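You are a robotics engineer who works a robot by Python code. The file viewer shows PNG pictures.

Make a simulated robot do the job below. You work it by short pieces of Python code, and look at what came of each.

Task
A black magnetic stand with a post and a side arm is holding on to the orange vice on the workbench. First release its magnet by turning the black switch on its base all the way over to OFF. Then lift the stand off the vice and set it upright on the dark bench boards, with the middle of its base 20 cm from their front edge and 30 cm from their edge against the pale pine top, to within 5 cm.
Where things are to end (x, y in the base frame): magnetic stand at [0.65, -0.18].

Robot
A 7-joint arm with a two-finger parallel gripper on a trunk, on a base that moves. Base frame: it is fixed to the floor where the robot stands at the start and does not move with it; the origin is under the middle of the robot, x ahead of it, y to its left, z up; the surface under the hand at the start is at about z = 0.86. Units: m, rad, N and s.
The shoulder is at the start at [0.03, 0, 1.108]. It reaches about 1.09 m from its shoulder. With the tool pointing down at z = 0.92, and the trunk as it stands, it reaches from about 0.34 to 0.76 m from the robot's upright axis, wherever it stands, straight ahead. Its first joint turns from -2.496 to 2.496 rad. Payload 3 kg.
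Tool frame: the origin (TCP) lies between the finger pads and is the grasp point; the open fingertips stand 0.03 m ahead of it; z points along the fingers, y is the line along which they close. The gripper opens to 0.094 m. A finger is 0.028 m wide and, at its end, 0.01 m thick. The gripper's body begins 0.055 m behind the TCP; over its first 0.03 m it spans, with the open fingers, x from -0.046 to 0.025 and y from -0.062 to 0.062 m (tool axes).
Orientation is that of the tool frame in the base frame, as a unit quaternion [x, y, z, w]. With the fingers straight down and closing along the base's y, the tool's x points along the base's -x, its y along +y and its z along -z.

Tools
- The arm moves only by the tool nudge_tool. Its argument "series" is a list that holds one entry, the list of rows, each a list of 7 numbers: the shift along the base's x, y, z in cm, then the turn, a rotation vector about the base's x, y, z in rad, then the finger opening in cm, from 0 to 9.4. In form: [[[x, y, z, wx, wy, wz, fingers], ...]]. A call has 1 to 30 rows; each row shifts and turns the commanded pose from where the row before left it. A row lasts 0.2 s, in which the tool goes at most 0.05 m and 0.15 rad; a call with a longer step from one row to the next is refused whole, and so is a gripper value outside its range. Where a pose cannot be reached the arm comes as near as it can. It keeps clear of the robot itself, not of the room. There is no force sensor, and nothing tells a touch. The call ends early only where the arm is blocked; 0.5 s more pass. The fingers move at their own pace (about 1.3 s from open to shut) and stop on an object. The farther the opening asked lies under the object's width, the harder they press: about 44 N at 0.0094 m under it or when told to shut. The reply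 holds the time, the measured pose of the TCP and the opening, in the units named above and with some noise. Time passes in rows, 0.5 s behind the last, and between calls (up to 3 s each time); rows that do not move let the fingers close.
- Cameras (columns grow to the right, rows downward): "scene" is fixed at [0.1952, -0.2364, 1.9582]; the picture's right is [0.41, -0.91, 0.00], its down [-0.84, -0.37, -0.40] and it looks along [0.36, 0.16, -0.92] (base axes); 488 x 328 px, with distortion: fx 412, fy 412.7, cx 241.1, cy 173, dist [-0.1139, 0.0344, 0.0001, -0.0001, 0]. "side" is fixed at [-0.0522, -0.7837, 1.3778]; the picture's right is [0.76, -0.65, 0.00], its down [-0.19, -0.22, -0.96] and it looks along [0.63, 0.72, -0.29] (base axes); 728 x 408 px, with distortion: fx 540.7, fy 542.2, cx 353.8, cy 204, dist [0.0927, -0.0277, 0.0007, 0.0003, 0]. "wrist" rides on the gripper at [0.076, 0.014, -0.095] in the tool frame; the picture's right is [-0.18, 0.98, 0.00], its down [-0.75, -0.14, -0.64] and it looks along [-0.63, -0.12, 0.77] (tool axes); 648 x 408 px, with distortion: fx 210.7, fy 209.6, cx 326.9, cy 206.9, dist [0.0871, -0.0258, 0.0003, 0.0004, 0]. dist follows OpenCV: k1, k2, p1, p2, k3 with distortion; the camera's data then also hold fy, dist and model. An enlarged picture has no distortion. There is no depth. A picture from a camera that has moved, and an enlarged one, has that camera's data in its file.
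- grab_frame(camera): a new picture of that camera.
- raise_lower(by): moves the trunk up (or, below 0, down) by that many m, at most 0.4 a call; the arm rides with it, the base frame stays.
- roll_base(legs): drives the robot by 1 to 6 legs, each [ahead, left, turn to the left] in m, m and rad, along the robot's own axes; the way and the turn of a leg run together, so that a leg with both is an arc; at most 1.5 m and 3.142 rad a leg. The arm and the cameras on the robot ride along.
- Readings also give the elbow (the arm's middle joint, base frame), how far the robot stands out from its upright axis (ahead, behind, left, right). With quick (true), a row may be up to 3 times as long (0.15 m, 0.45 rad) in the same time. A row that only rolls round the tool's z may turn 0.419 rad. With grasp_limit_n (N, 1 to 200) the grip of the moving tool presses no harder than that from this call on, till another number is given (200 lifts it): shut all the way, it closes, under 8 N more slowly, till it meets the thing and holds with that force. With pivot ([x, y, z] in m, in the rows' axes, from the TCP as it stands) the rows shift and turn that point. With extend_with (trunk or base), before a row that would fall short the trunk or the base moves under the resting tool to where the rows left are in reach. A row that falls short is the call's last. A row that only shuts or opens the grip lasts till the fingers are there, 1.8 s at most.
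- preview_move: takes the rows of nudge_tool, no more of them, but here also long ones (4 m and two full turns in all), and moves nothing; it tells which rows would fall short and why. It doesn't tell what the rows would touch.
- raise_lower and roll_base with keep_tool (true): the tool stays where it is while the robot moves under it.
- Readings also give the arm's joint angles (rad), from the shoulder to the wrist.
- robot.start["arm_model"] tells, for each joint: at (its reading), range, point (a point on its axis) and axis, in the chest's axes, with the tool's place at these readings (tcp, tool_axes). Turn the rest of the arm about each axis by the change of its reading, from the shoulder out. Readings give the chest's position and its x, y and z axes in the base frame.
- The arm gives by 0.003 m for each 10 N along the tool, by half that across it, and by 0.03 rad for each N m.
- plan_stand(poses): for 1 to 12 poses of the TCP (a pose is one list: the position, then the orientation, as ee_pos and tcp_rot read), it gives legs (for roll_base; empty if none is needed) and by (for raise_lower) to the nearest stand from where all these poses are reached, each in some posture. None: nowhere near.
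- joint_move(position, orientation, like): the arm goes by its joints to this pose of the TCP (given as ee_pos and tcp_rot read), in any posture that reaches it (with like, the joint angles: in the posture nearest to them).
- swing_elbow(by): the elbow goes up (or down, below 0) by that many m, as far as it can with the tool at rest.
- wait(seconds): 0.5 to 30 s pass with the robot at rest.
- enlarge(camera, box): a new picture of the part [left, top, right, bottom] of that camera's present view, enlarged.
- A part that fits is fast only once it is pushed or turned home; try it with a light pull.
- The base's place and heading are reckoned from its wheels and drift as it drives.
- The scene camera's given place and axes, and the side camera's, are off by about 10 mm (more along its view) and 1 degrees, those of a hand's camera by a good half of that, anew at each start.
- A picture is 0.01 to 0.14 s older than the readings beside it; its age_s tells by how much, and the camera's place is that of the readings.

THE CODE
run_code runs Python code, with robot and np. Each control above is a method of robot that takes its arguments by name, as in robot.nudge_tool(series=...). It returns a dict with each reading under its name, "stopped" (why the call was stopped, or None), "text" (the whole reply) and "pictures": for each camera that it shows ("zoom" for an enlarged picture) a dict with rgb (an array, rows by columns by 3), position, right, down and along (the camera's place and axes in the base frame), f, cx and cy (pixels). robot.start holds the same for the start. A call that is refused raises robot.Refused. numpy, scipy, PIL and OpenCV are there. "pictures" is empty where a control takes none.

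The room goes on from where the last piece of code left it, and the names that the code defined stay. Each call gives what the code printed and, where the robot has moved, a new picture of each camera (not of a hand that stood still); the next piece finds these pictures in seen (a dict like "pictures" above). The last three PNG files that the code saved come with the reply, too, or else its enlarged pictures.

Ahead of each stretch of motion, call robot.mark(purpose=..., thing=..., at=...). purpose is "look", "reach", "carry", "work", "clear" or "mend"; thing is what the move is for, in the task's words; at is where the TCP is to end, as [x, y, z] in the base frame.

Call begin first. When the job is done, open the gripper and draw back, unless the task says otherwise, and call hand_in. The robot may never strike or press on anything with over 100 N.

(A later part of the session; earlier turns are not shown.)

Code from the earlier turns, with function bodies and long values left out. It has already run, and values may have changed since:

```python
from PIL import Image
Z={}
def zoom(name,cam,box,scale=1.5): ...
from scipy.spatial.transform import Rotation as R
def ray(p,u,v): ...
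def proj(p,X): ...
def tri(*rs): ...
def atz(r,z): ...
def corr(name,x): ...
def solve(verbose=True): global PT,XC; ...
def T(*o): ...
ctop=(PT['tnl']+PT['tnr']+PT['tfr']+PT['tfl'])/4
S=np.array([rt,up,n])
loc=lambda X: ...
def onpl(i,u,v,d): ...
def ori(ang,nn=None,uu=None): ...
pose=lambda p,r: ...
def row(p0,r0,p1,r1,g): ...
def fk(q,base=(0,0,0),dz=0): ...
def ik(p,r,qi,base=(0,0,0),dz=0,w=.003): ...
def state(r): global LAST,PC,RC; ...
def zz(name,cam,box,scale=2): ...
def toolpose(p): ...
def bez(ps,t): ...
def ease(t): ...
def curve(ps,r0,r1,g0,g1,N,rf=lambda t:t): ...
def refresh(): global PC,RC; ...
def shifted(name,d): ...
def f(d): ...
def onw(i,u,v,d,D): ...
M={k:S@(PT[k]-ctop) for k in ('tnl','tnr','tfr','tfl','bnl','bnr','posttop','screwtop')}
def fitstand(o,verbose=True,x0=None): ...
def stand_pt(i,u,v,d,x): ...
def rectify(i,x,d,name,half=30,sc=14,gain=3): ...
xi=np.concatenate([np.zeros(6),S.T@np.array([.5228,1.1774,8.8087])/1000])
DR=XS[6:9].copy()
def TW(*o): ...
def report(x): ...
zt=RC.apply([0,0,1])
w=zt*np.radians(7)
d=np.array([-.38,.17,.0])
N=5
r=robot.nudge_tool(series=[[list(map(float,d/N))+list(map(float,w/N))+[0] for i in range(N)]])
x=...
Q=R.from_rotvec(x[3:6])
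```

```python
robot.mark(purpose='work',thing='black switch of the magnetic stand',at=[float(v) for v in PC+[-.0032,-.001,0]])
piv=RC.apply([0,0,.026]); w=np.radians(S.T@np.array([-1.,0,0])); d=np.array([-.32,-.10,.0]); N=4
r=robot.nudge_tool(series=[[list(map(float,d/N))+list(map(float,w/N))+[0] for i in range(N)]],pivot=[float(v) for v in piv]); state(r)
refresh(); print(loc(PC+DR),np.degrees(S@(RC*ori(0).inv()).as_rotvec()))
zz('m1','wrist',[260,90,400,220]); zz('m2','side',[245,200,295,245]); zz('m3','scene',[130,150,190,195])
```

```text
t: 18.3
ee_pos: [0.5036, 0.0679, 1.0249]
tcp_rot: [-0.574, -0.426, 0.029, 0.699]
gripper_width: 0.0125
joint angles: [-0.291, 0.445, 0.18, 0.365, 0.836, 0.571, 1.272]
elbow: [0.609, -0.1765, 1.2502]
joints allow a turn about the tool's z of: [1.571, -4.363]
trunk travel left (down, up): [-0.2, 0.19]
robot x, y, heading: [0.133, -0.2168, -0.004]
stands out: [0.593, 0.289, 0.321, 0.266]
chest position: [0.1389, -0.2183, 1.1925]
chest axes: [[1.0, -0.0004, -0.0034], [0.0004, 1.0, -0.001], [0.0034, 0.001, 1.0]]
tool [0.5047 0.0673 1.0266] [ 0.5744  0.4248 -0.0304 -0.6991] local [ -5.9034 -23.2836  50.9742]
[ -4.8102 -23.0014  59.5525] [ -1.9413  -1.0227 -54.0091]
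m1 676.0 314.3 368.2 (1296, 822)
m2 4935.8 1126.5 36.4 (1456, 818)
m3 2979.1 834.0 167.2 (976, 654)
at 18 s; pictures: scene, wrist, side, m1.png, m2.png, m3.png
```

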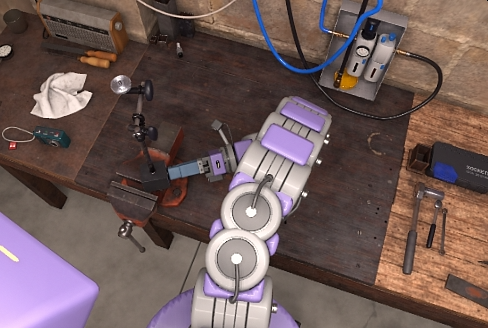

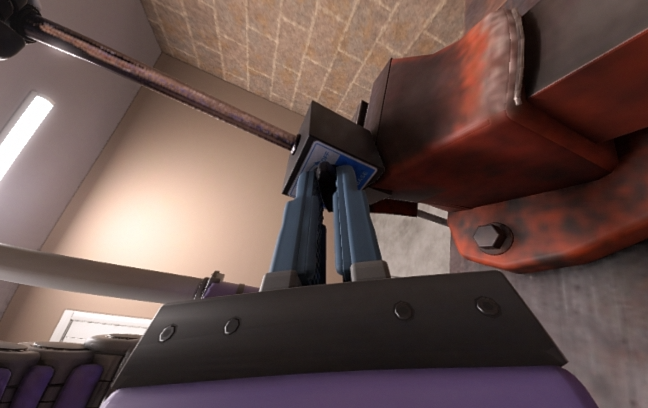

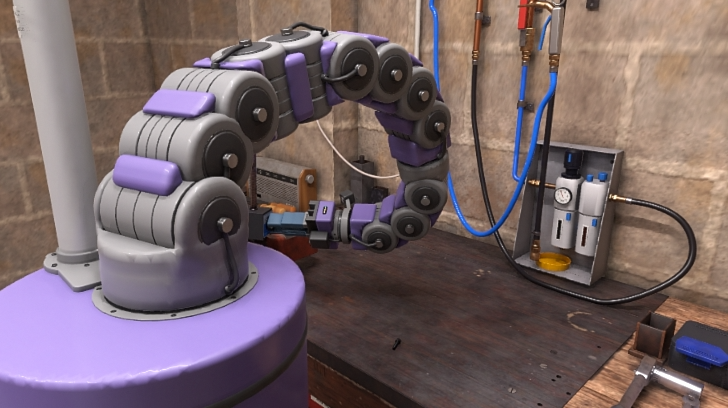

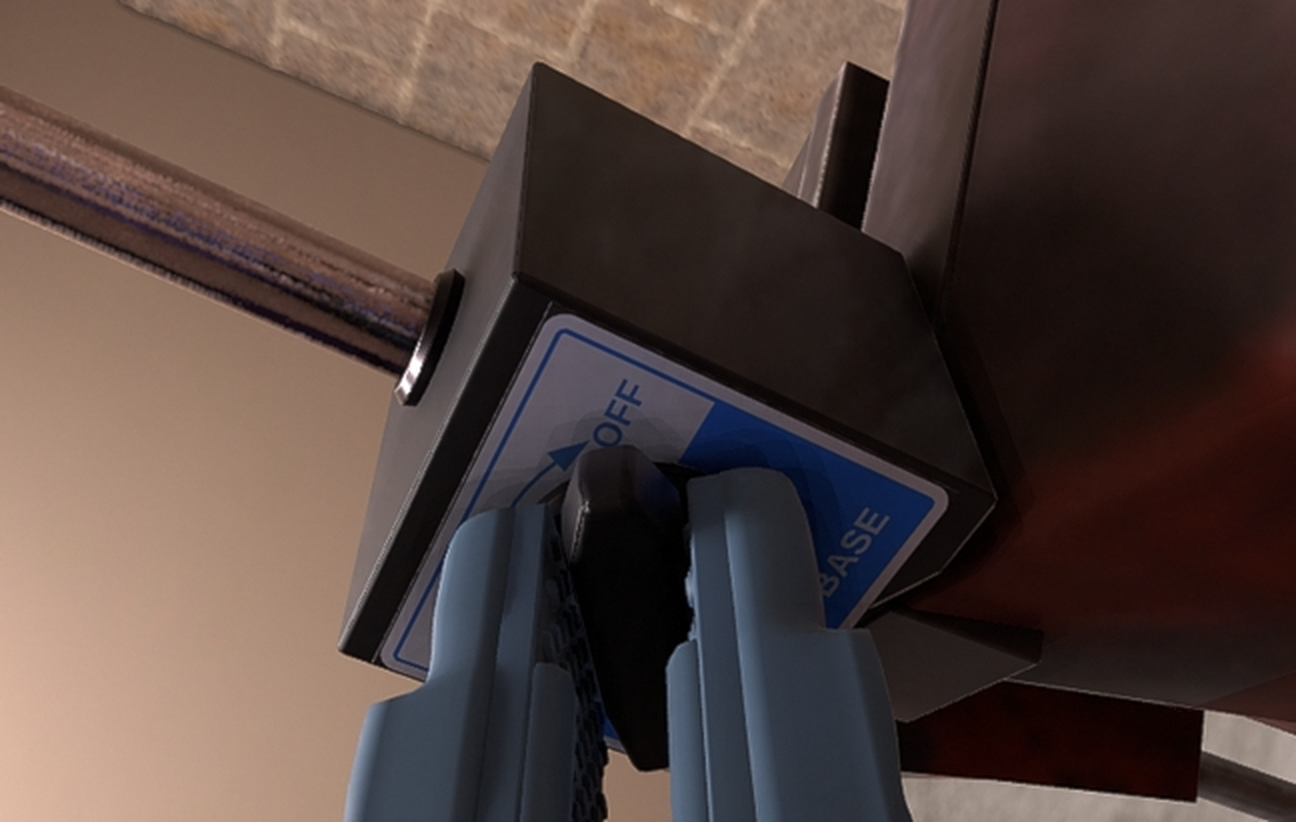

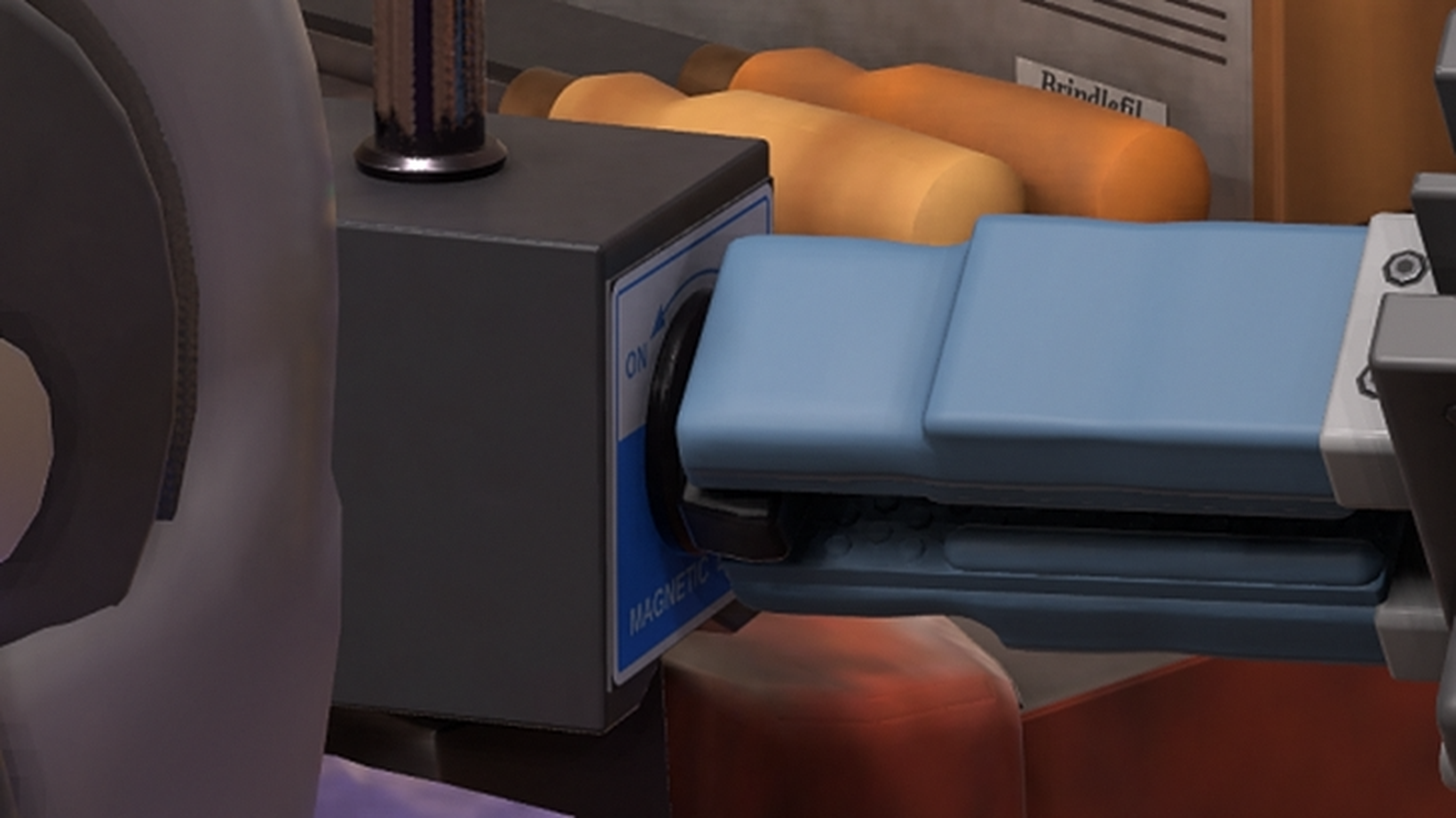

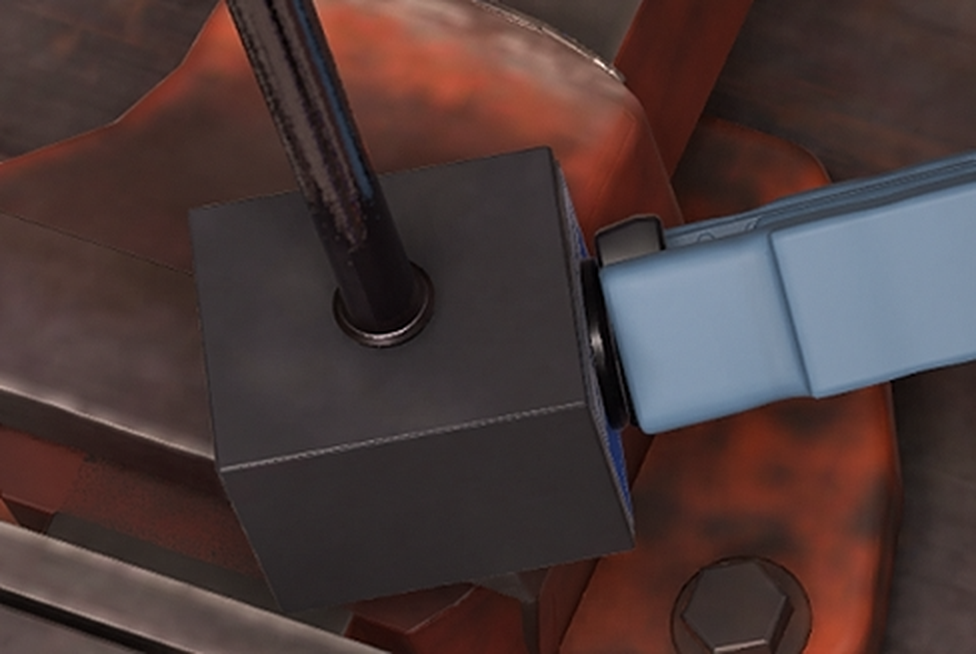

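```python
robot.mark(purpose='mend',thing='magnetic stand',at=[float(v) for v in PC+[-.002,-.0005,-.001]])
piv=RC.apply([0,0,.026]); w=np.radians(S.T@np.array([-.6,0,2.5])); d=np.array([-.22,-.05,-.08]); N=4
r=robot.nudge_tool(series=[[list(map(float,d/N))+list(map(float,w/N))+[0] for i in range(N)]],pivot=[float(v) for v in piv]); state(r)
refresh(); print(loc(PC+DR),np.degrees(S@(RC*ori(0).inv()).as_rotvec()))
zz('n1','wrist',[260,90,400,220]); zz('n2','side',[245,200,295,245]); zz('n3','scene',[130,150,190,195])
```

```text
t: 19.4
ee_pos: [0.5024, 0.0663, 1.026]
tcp_rot: [-0.569, -0.44, 0.015, 0.695]
gripper_width: 0.0122
joint angles: [-0.291, 0.442, 0.182, 0.368, 0.827, 0.564, 1.23]
elbow: [0.6094, -0.175, 1.2535]
joints allow a turn about the tool's z of: [1.745, -4.363]
trunk travel left (down, up): [-0.2, 0.19]
robot x, y, heading: [0.133, -0.2169, -0.004]
stands out: [0.591, 0.289, 0.321, 0.266]
chest position: [0.1384, -0.2184, 1.1925]
chest axes: [[1.0, -0.0005, -0.0031], [0.0005, 1.0, -0.0009], [0.0031, 0.0009, 1.0]]
tool [0.5017 0.0674 1.025 ] [ 0.5694  0.4394 -0.0164 -0.6946] local [ -8.0936 -24.9218  49.0708]
[ -7.0003 -24.6396  57.6492] [ -2.7051  -1.3222 -51.6967]
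n1 676.0 314.3 368.2 (1296, 822)
n2 4935.8 1126.5 36.4 (1456, 818)
n3 2979.1 834.0 167.2 (976, 654)
at 19 s; pictures: scene, wrist, side, n1.png, n2.png, n3.png
```

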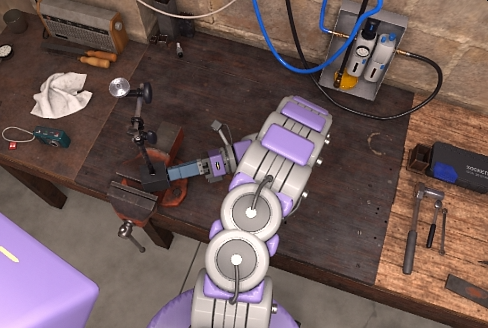

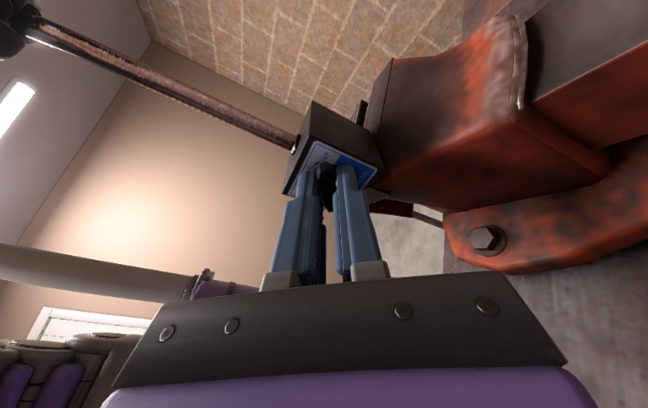

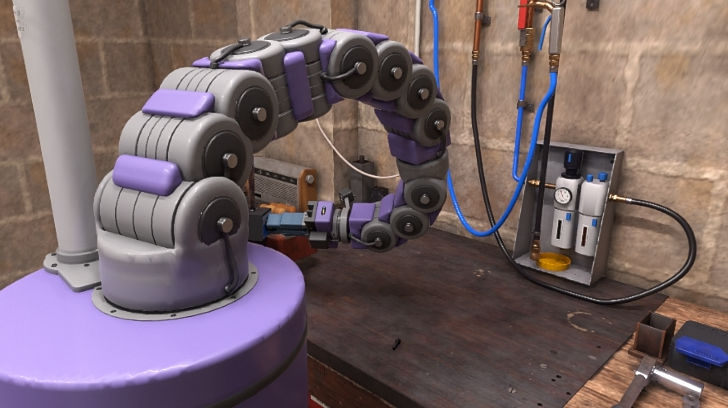

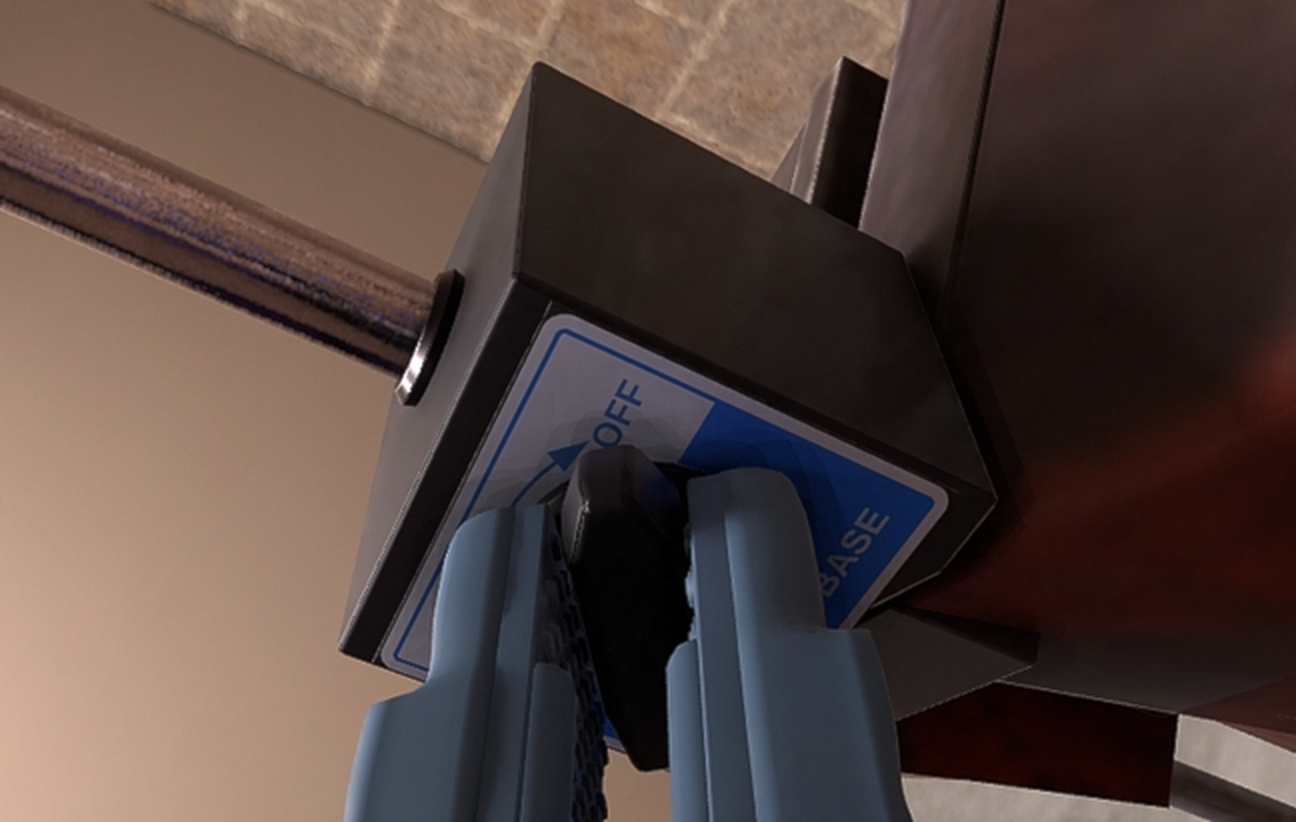

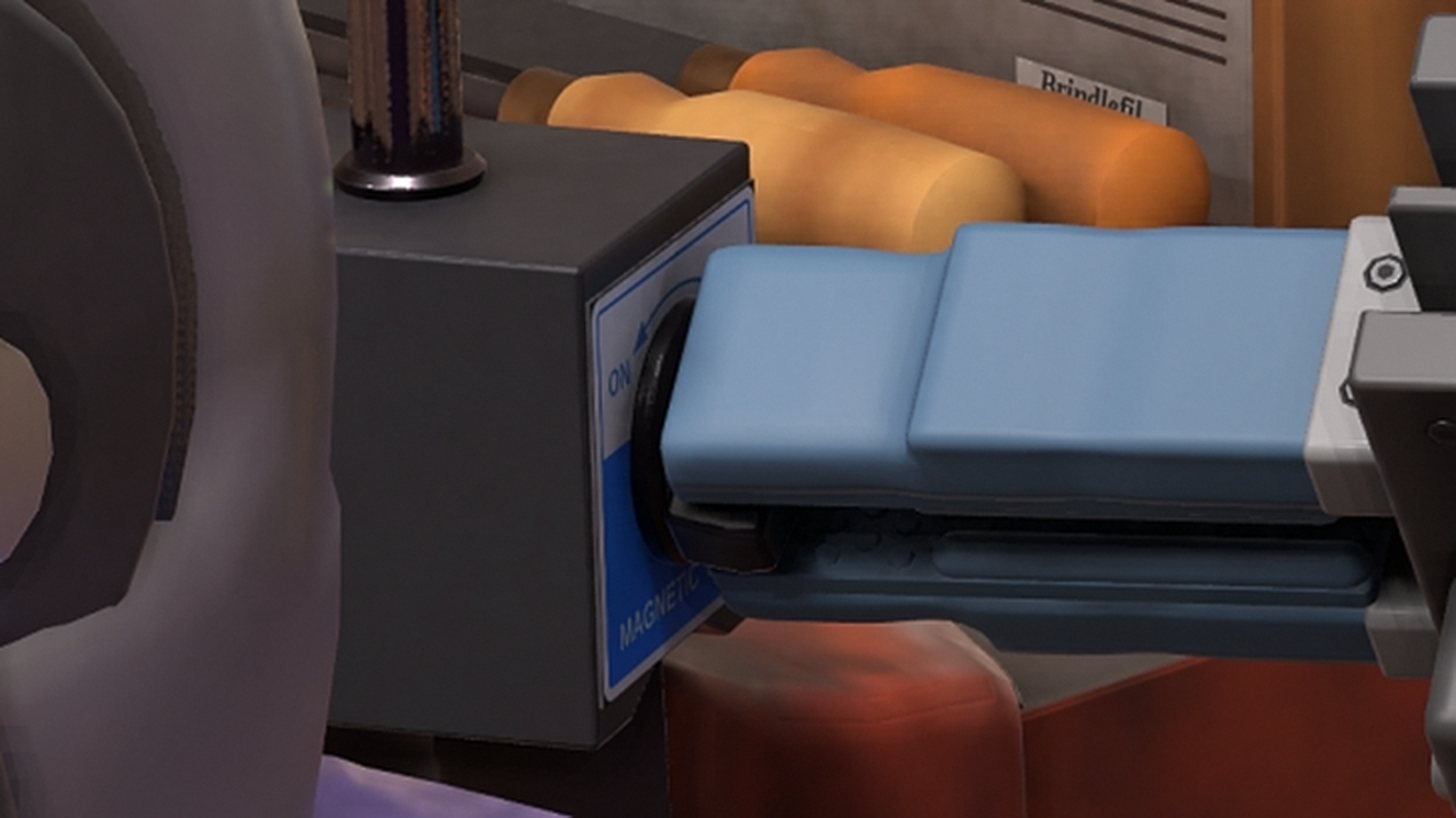

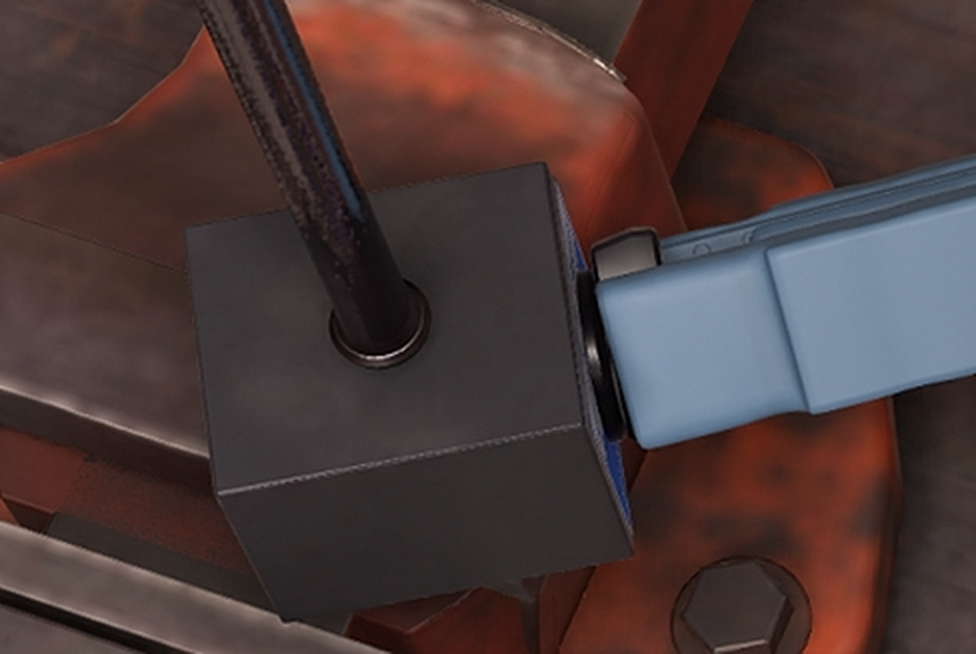

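```python
x=fitstand([('tnr','n2',580,271),('tfr','n2',747,143),('bnr','n2',597,749),('tnl','n3',219,493),('tnr','n3',581,425),('tfr','n3',544,162),('tfl','n3',186,230),('bnl','n3',283,622),('bnr','n3',632,556),('tfr','n1',517,275),('tfl','n1',537,62),('tnr','n1',337,650),('bfr','n1',997,498)])
report(x); XN=x.copy()
upn=S.T@R.from_rotvec(x[3:6]).apply([0,1,0])
if np.degrees(np.arccos(upn[2]))<3:
    robot.mark(purpose='clear',thing='black switch of the magnetic stand',at=[float(v) for v in PC])
    r=robot.nudge_tool(series=[[[0,0,0,0,0,0,1.7],[0,0,0,0,0,0,1.7]]]); state(r); refresh()
    zz('o1','wrist',[260,90,400,220]); zz('o2','side',[245,200,295,245]); zz('o3','scene',[130,150,190,195])
```

```text
shift mm [-5.0428 -0.2831 -7.9896] rot deg (rt,up,n) [ 0.0839 -2.9909  0.3726] drift [2.3694 1.4375 8.9947] res [-0.1 -0.  -0.   0.2 -0.1 -0.1 -0.2  0.2  0.3  0.1 -0.1 -0.  -0.2 -0.3
  0.1  0.1  0.2 -0.1  0.  -0.  -0.2 -0.2  0.2 -0.1 -0.   0.3  0.1  0.
  0.1]
hand angle on face 52.02348999637917
switch axis at [ -6.914  -25.3462  30.9249] up [0.0329 0.0041 0.9995] bottom centre [0.4674 0.1137 0.9969]
hand grip point [ -5.7198 -24.8041  32.099 ]
t: 20.2
ee_pos: [0.5003, 0.0669, 1.0235]
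tcp_rot: [-0.571, -0.444, 0.022, 0.69]
gripper_width: 0.0174
joint angles: [-0.291, 0.442, 0.176, 0.368, 0.822, 0.562, 1.237]
elbow: [0.6096, -0.1742, 1.2572]
joints allow a turn about the tool's z of: [1.745, -4.363]
trunk travel left (down, up): [-0.2, 0.19]
robot x, y, heading: [0.1329, -0.2168, -0.004]
stands out: [0.591, 0.289, 0.322, 0.266]
chest position: [0.1382, -0.2184, 1.1925]
chest axes: [[1.0, -0.0004, -0.0029], [0.0004, 1.0, -0.0009], [0.0029, 0.0009, 1.0]]
tool [0.4999 0.0674 1.0233] [ 0.5704  0.4443 -0.0229 -0.6904] local [ -9.484  -26.6683  47.9165]
o1 676.0 314.3 368.2 (1296, 822)
o2 4935.8 1126.5 36.4 (1456, 818)
o3 2979.1 834.0 167.2 (976, 654)
at 20 s; pictures: scene, wrist, side, o1.png, o2.png, o3.png
```

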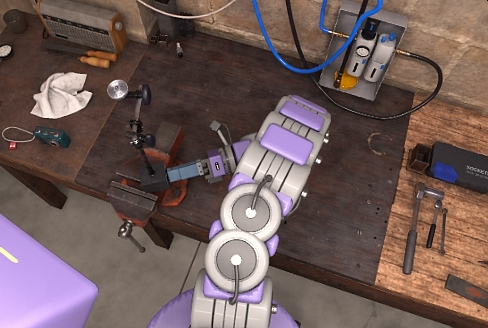

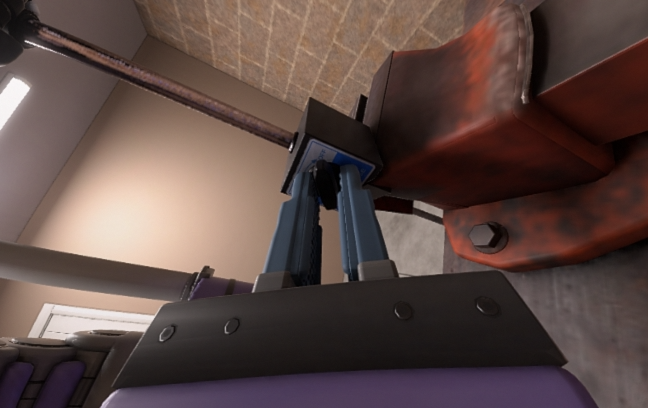

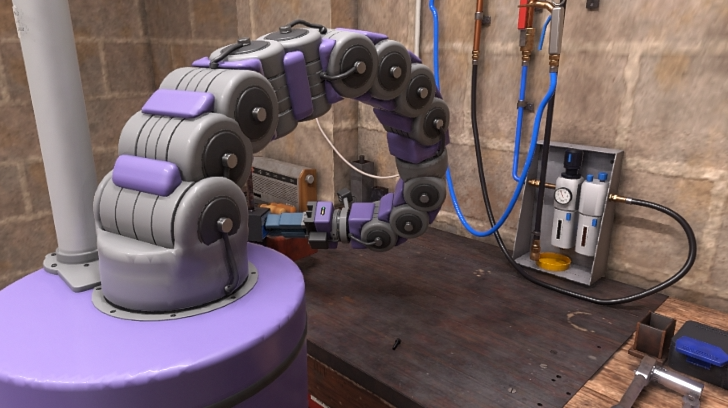

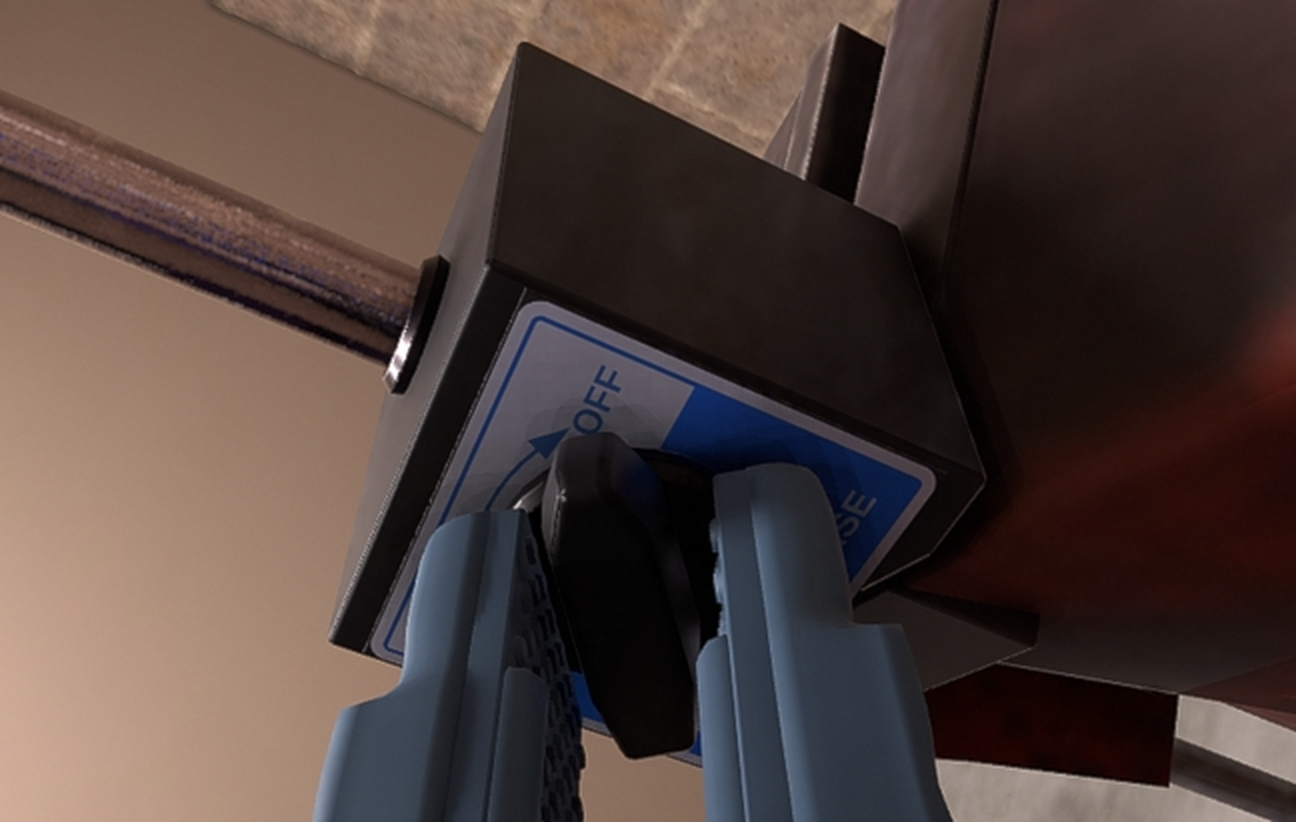

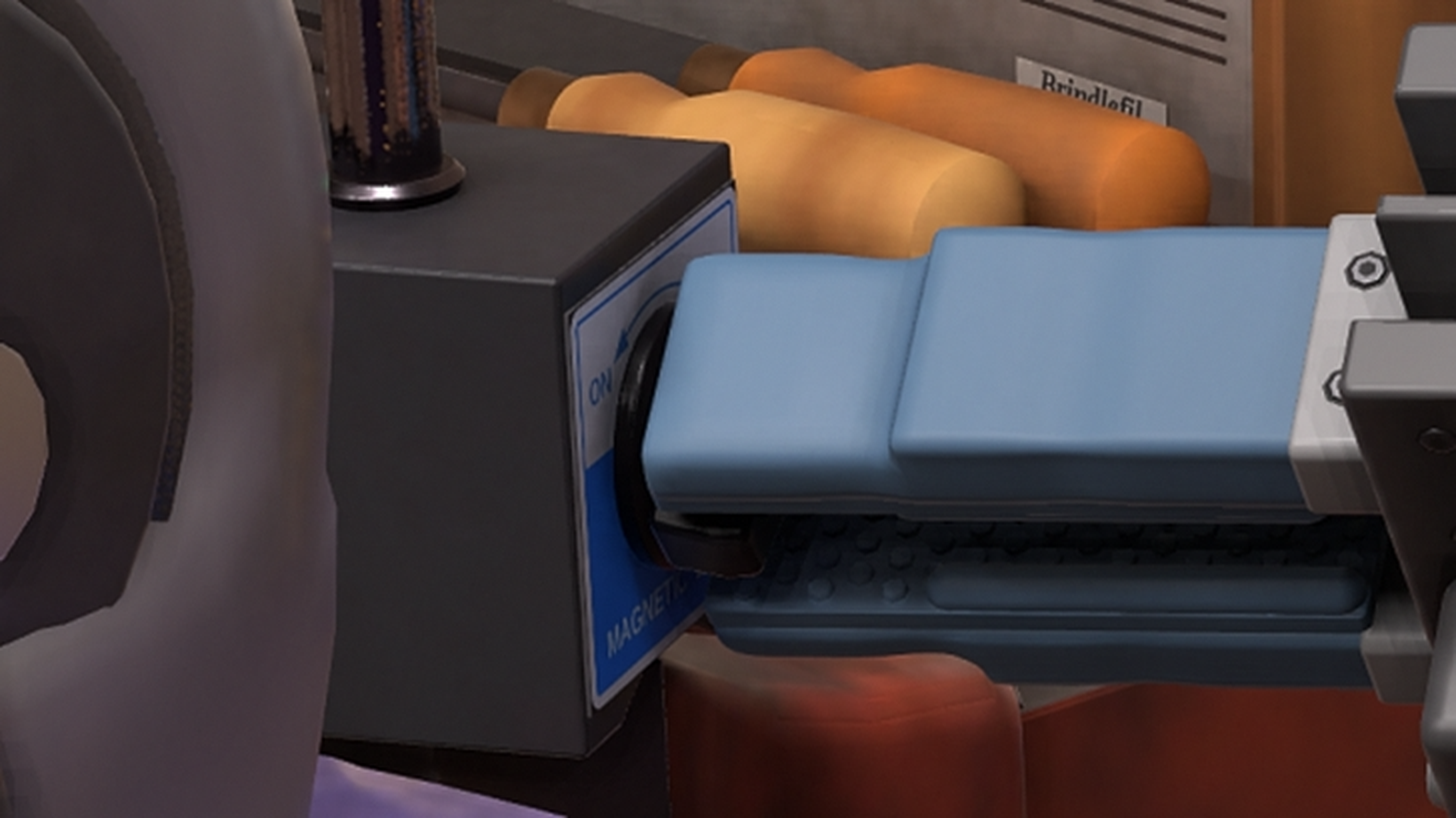

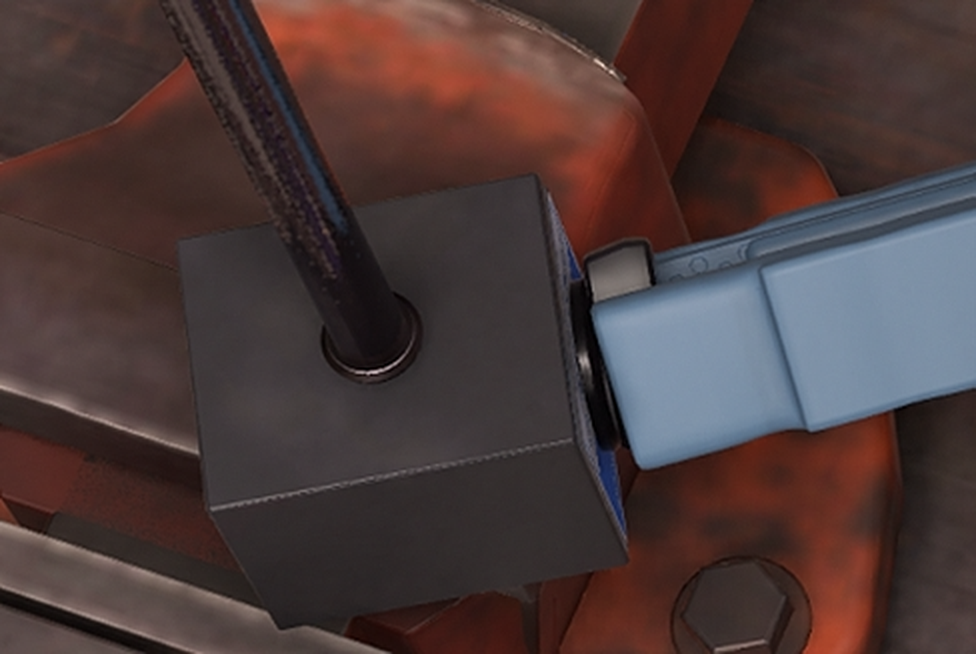

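```python
x=fitstand([('tnr','o2',557,283),('tfr','o2',729,146),('bnr','o2',585,757),('tnl','o3',210,509),('tnr','o3',572,439),('tfr','o3',536,173),('tfl','o3',177,242),('bnl','o3',279,630),('bnr','o3',627,567),('tfr','o1',488,264),('tfl','o1',521,42),('tnr','o1',329,641),('bfr','o1',986,478)])
report(x); XO=x.copy()
Q=R.from_rotvec(x[3:6])
for k in ('bnl','bnr','bfr','bfl'): print(k,ctop+S.T@(Q.apply(M[k])+x[:3]))
# fingers against the bar, from the side camera
Image.fromarray(rectify('o1',x,.0355,'')).save('rect.png')
zz('o4','side',[266,212,284,234])
im=Image.fromarray((255*np.clip(Z['o4']['rgb']/255*2.5,0,1)**.7).astype('u1')).resize((1456,818),Image.LANCZOS); im.save('o4.png')
```

```text
shift mm [-6.8057 -0.9724 -9.7501] rot deg (rt,up,n) [-0.6262 -3.3195  1.538 ] drift [2.1191 1.3017 8.9834] res [-0.1 -0.1 -0.2  0.2 -0.2 -0.  -0.   0.1  0.4  0.3 -0.1  0.2  0.  -0.3
 -0.   0.   0.2 -0.6  0.3 -0.2 -0.1 -0.1 -0.1 -0.1 -0.1  0.3  0.1  0.
  0.1]
hand angle on face 53.411927138803335
switch axis at [ -8.4066 -25.5663  29.4746] up [0.0092 0.0016 1.    ] bottom centre [0.4662 0.1141 0.9963]
hand grip point [ -7.7117 -26.9856  30.9526]
bnl [0.4294 0.1242 0.9964]
bnr [0.4639 0.0761 0.9963]
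bfr [0.5032 0.1045 0.996 ]
bfl [0.469  0.1523 0.9963]
o4 8637.7 1620.7 -97.2 (1456, 818)
at 20 s; pictures: rect.png, o4.png
```

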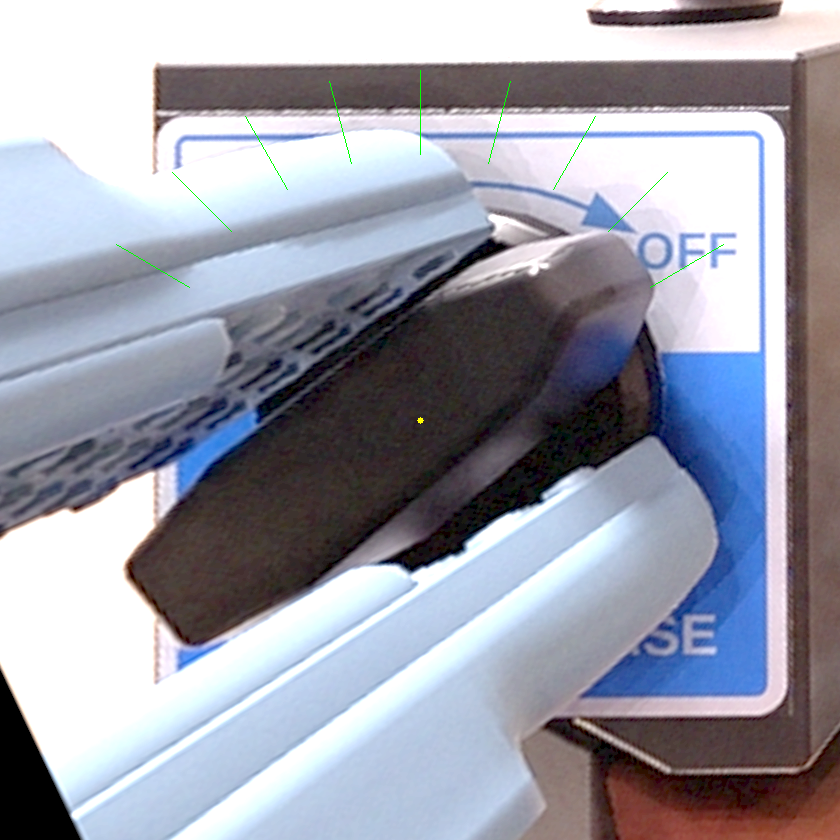

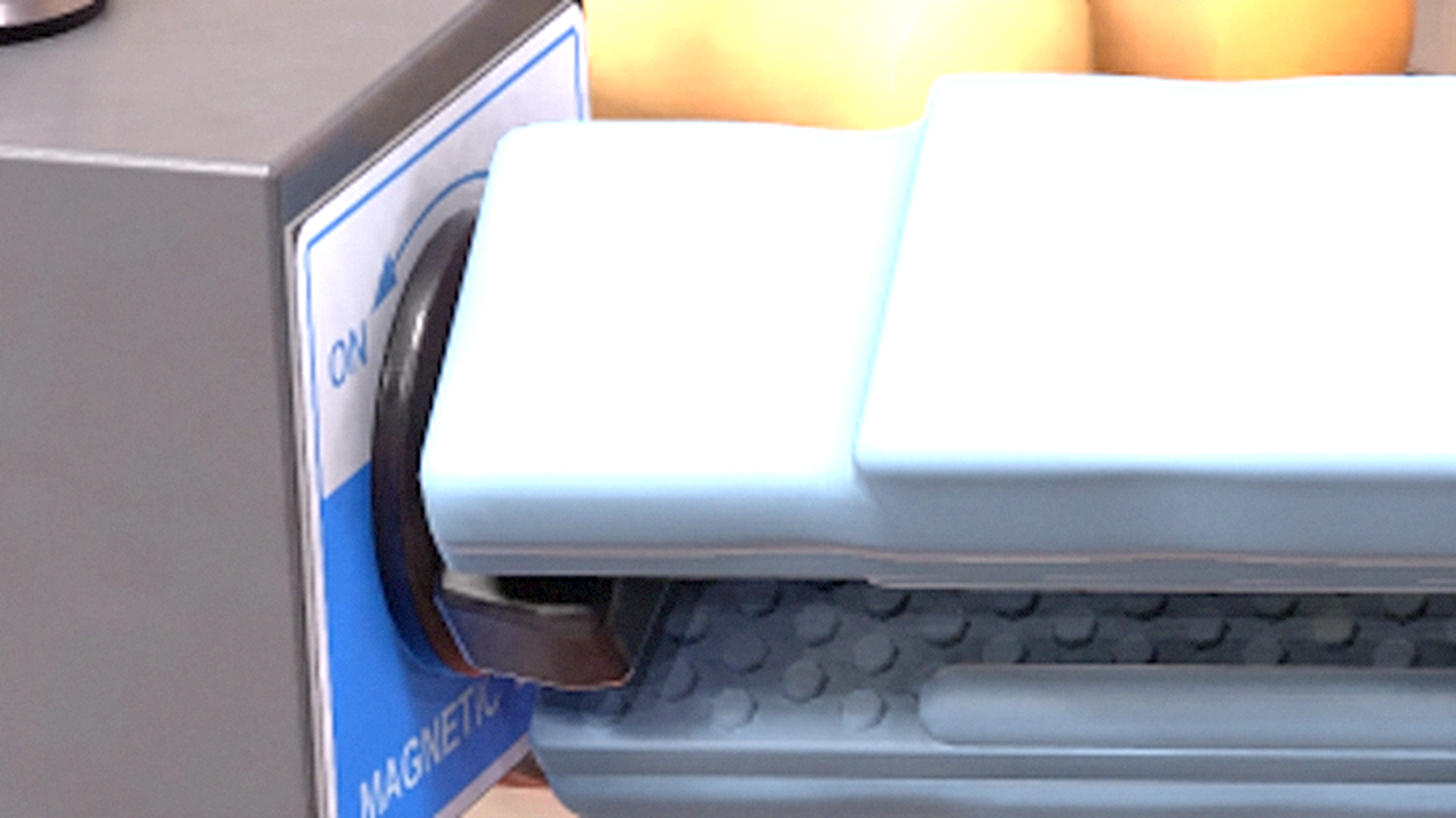

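```python
Q=R.from_rotvec(XO[3:6]); c2=ctop+S.T@XO[:3]; up2=S.T@Q.apply([0,1,0]); n2=S.T@Q.apply([0,0,1]); rt2=np.cross(up2,n2)
DR=S.T@np.array([1.6,1.0,8.4])/1000
RP=ori(0,n2,up2); PP=c2+up2*.08+n2*.010-DR
back=PC-RC.apply([0,0,1])*.018
rows=[row(PC,RC,PC-RC.apply([0,0,1])*.005,RC,2.2), row(PC-RC.apply([0,0,1])*.005,RC,back,RC,2.6)]
r2,poses=curve([back,back+n2*.012+up2*.02,PP+n2*.095-up2*.01,PP+n2*.05,PP],RC,RP,2.6,4.4,16,rf=lambda t:(t-.08)/.62)
rows+=r2
q=np.array(LAST['joint angles'])
for p,r_ in poses:
    tips_=np.array([[ (p+DR+r_.apply([sx*.014,sy*.03,.03])-c2)@v for v in (rt2,up2,n2)] for sx in (1,-1) for sy in (1,-1)])*1000
    q,e=ik(p,r_,q,(.135,-.218,0)); print(((p+DR-c2)@np.array([rt2,up2,n2]).T*1000).round(0),'tips min up/n',tips_[:,1].min().round(),tips_[:,2].min().round(),q.round(2),round(e,4))
pv=robot.preview_move(series=[rows])['text']; print(pv)
if 'every row' in pv:
    robot.mark(purpose='reach',thing='post of the magnetic stand',at=[float(v) for v in PP])
    r=robot.nudge_tool(series=[rows]); state(r); refresh(); print(PP,np.degrees((RC*RP.inv()).as_rotvec()))
    zz('p1','wrist',[200,40,460,260]); zz('p3','scene',[115,110,205,200])
```

```text
max step 1.2462235489717004 0.11760280534358271
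[  3. -21.  85.] tips min up/n -55.0 54.0 [-0.02  0.48 -0.08  0.31  1.09  0.59  1.35] 0.0
[  3. -16.  87.] tips min up/n -50.0 56.0 [-0.04  0.47 -0.06  0.31  1.07  0.59  1.34] 0.0
[ 3. -8. 90.] tips min up/n -41.0 58.0 [-0.07  0.46 -0.03  0.32  1.05  0.59  1.25] 0.0
[ 3.  2. 91.] tips min up/n -30.0 60.0 [-0.11  0.46  0.01  0.33  1.01  0.59  1.14] 0.0
[ 2. 13. 92.] tips min up/n -18.0 61.0 [-0.15  0.45  0.06  0.34  0.97  0.59  1.03] 0.0
[ 2. 25. 91.] tips min up/n -3.0 60.0 [-0.2   0.44  0.1   0.35  0.93  0.59  0.92] 0.0
[ 1. 37. 89.] tips min up/n 11.0 58.0 [-0.24  0.43  0.15  0.36  0.89  0.58  0.8 ] 0.0
[ 1. 49. 84.] tips min up/n 26.0 53.0 [-0.28  0.42  0.18  0.37  0.86  0.58  0.69] 0.0
[ 1. 58. 77.] tips min up/n 39.0 47.0 [-0.31  0.41  0.21  0.38  0.84  0.57  0.57] 0.0
[ 0. 66. 69.] tips min up/n 50.0 39.0 [-0.33  0.4   0.23  0.38  0.84  0.56  0.45] 0.0
[ 0. 72. 59.] tips min up/n 58.0 29.0 [-0.36  0.4   0.25  0.39  0.83  0.56  0.38] 0.0
[ 0. 76. 48.] tips min up/n 62.0 18.0 [-0.39  0.39  0.26  0.4   0.83  0.55  0.37] 0.0
[ 0. 78. 37.] tips min up/n 64.0 7.0 [-0.41  0.39  0.27  0.4   0.84  0.54  0.36] 0.0
[ 0. 79. 26.] tips min up/n 65.0 -4.0 [-0.43  0.39  0.27  0.41  0.85  0.54  0.35] 0.0
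[ 0. 80. 17.] tips min up/n 66.0 -13.0 [-0.45  0.39  0.28  0.41  0.86  0.53  0.35] 0.0
[-0. 80. 10.] tips min up/n 66.0 -20.0 [-0.47  0.39  0.28  0.41  0.87  0.53  0.34] 0.0
every row is in reach
t: 24.3
ee_pos: [0.4657, 0.1112, 1.1298]
tcp_rot: [-0.327, -0.625, -0.321, 0.632]
gripper_width: 0.0436
joint angles: [-0.426, 0.339, 0.323, 0.45, 0.756, 0.504, 0.401]
elbow: [0.5714, -0.1808, 1.3318]
joints allow a turn about the tool's z of: [2.618, -3.491]
trunk travel left (down, up): [-0.2, 0.19]
robot x, y, heading: [0.133, -0.2168, -0.004]
stands out: [0.542, 0.29, 0.373, 0.266]
chest position: [0.138, -0.2162, 1.1921]
chest axes: [[1.0, -0.0005, -0.0024], [0.0005, 1.0, -0.0014], [0.0024, 0.0014, 1.0]]
tool [0.4668 0.1122 1.1307] [ 0.3268  0.6251  0.32   -0.6325] local [-10.7571  79.7507  -9.3979]
[0.4667 0.1117 1.129 ] [-0.1225  0.2576 -0.0583]
p1 403.9 318.5 308.7 (1296, 822)
p3 1482.2 538.8 229.3 (976, 654)
at 24 s; pictures: scene, wrist, side, p1.png, p3.png
```

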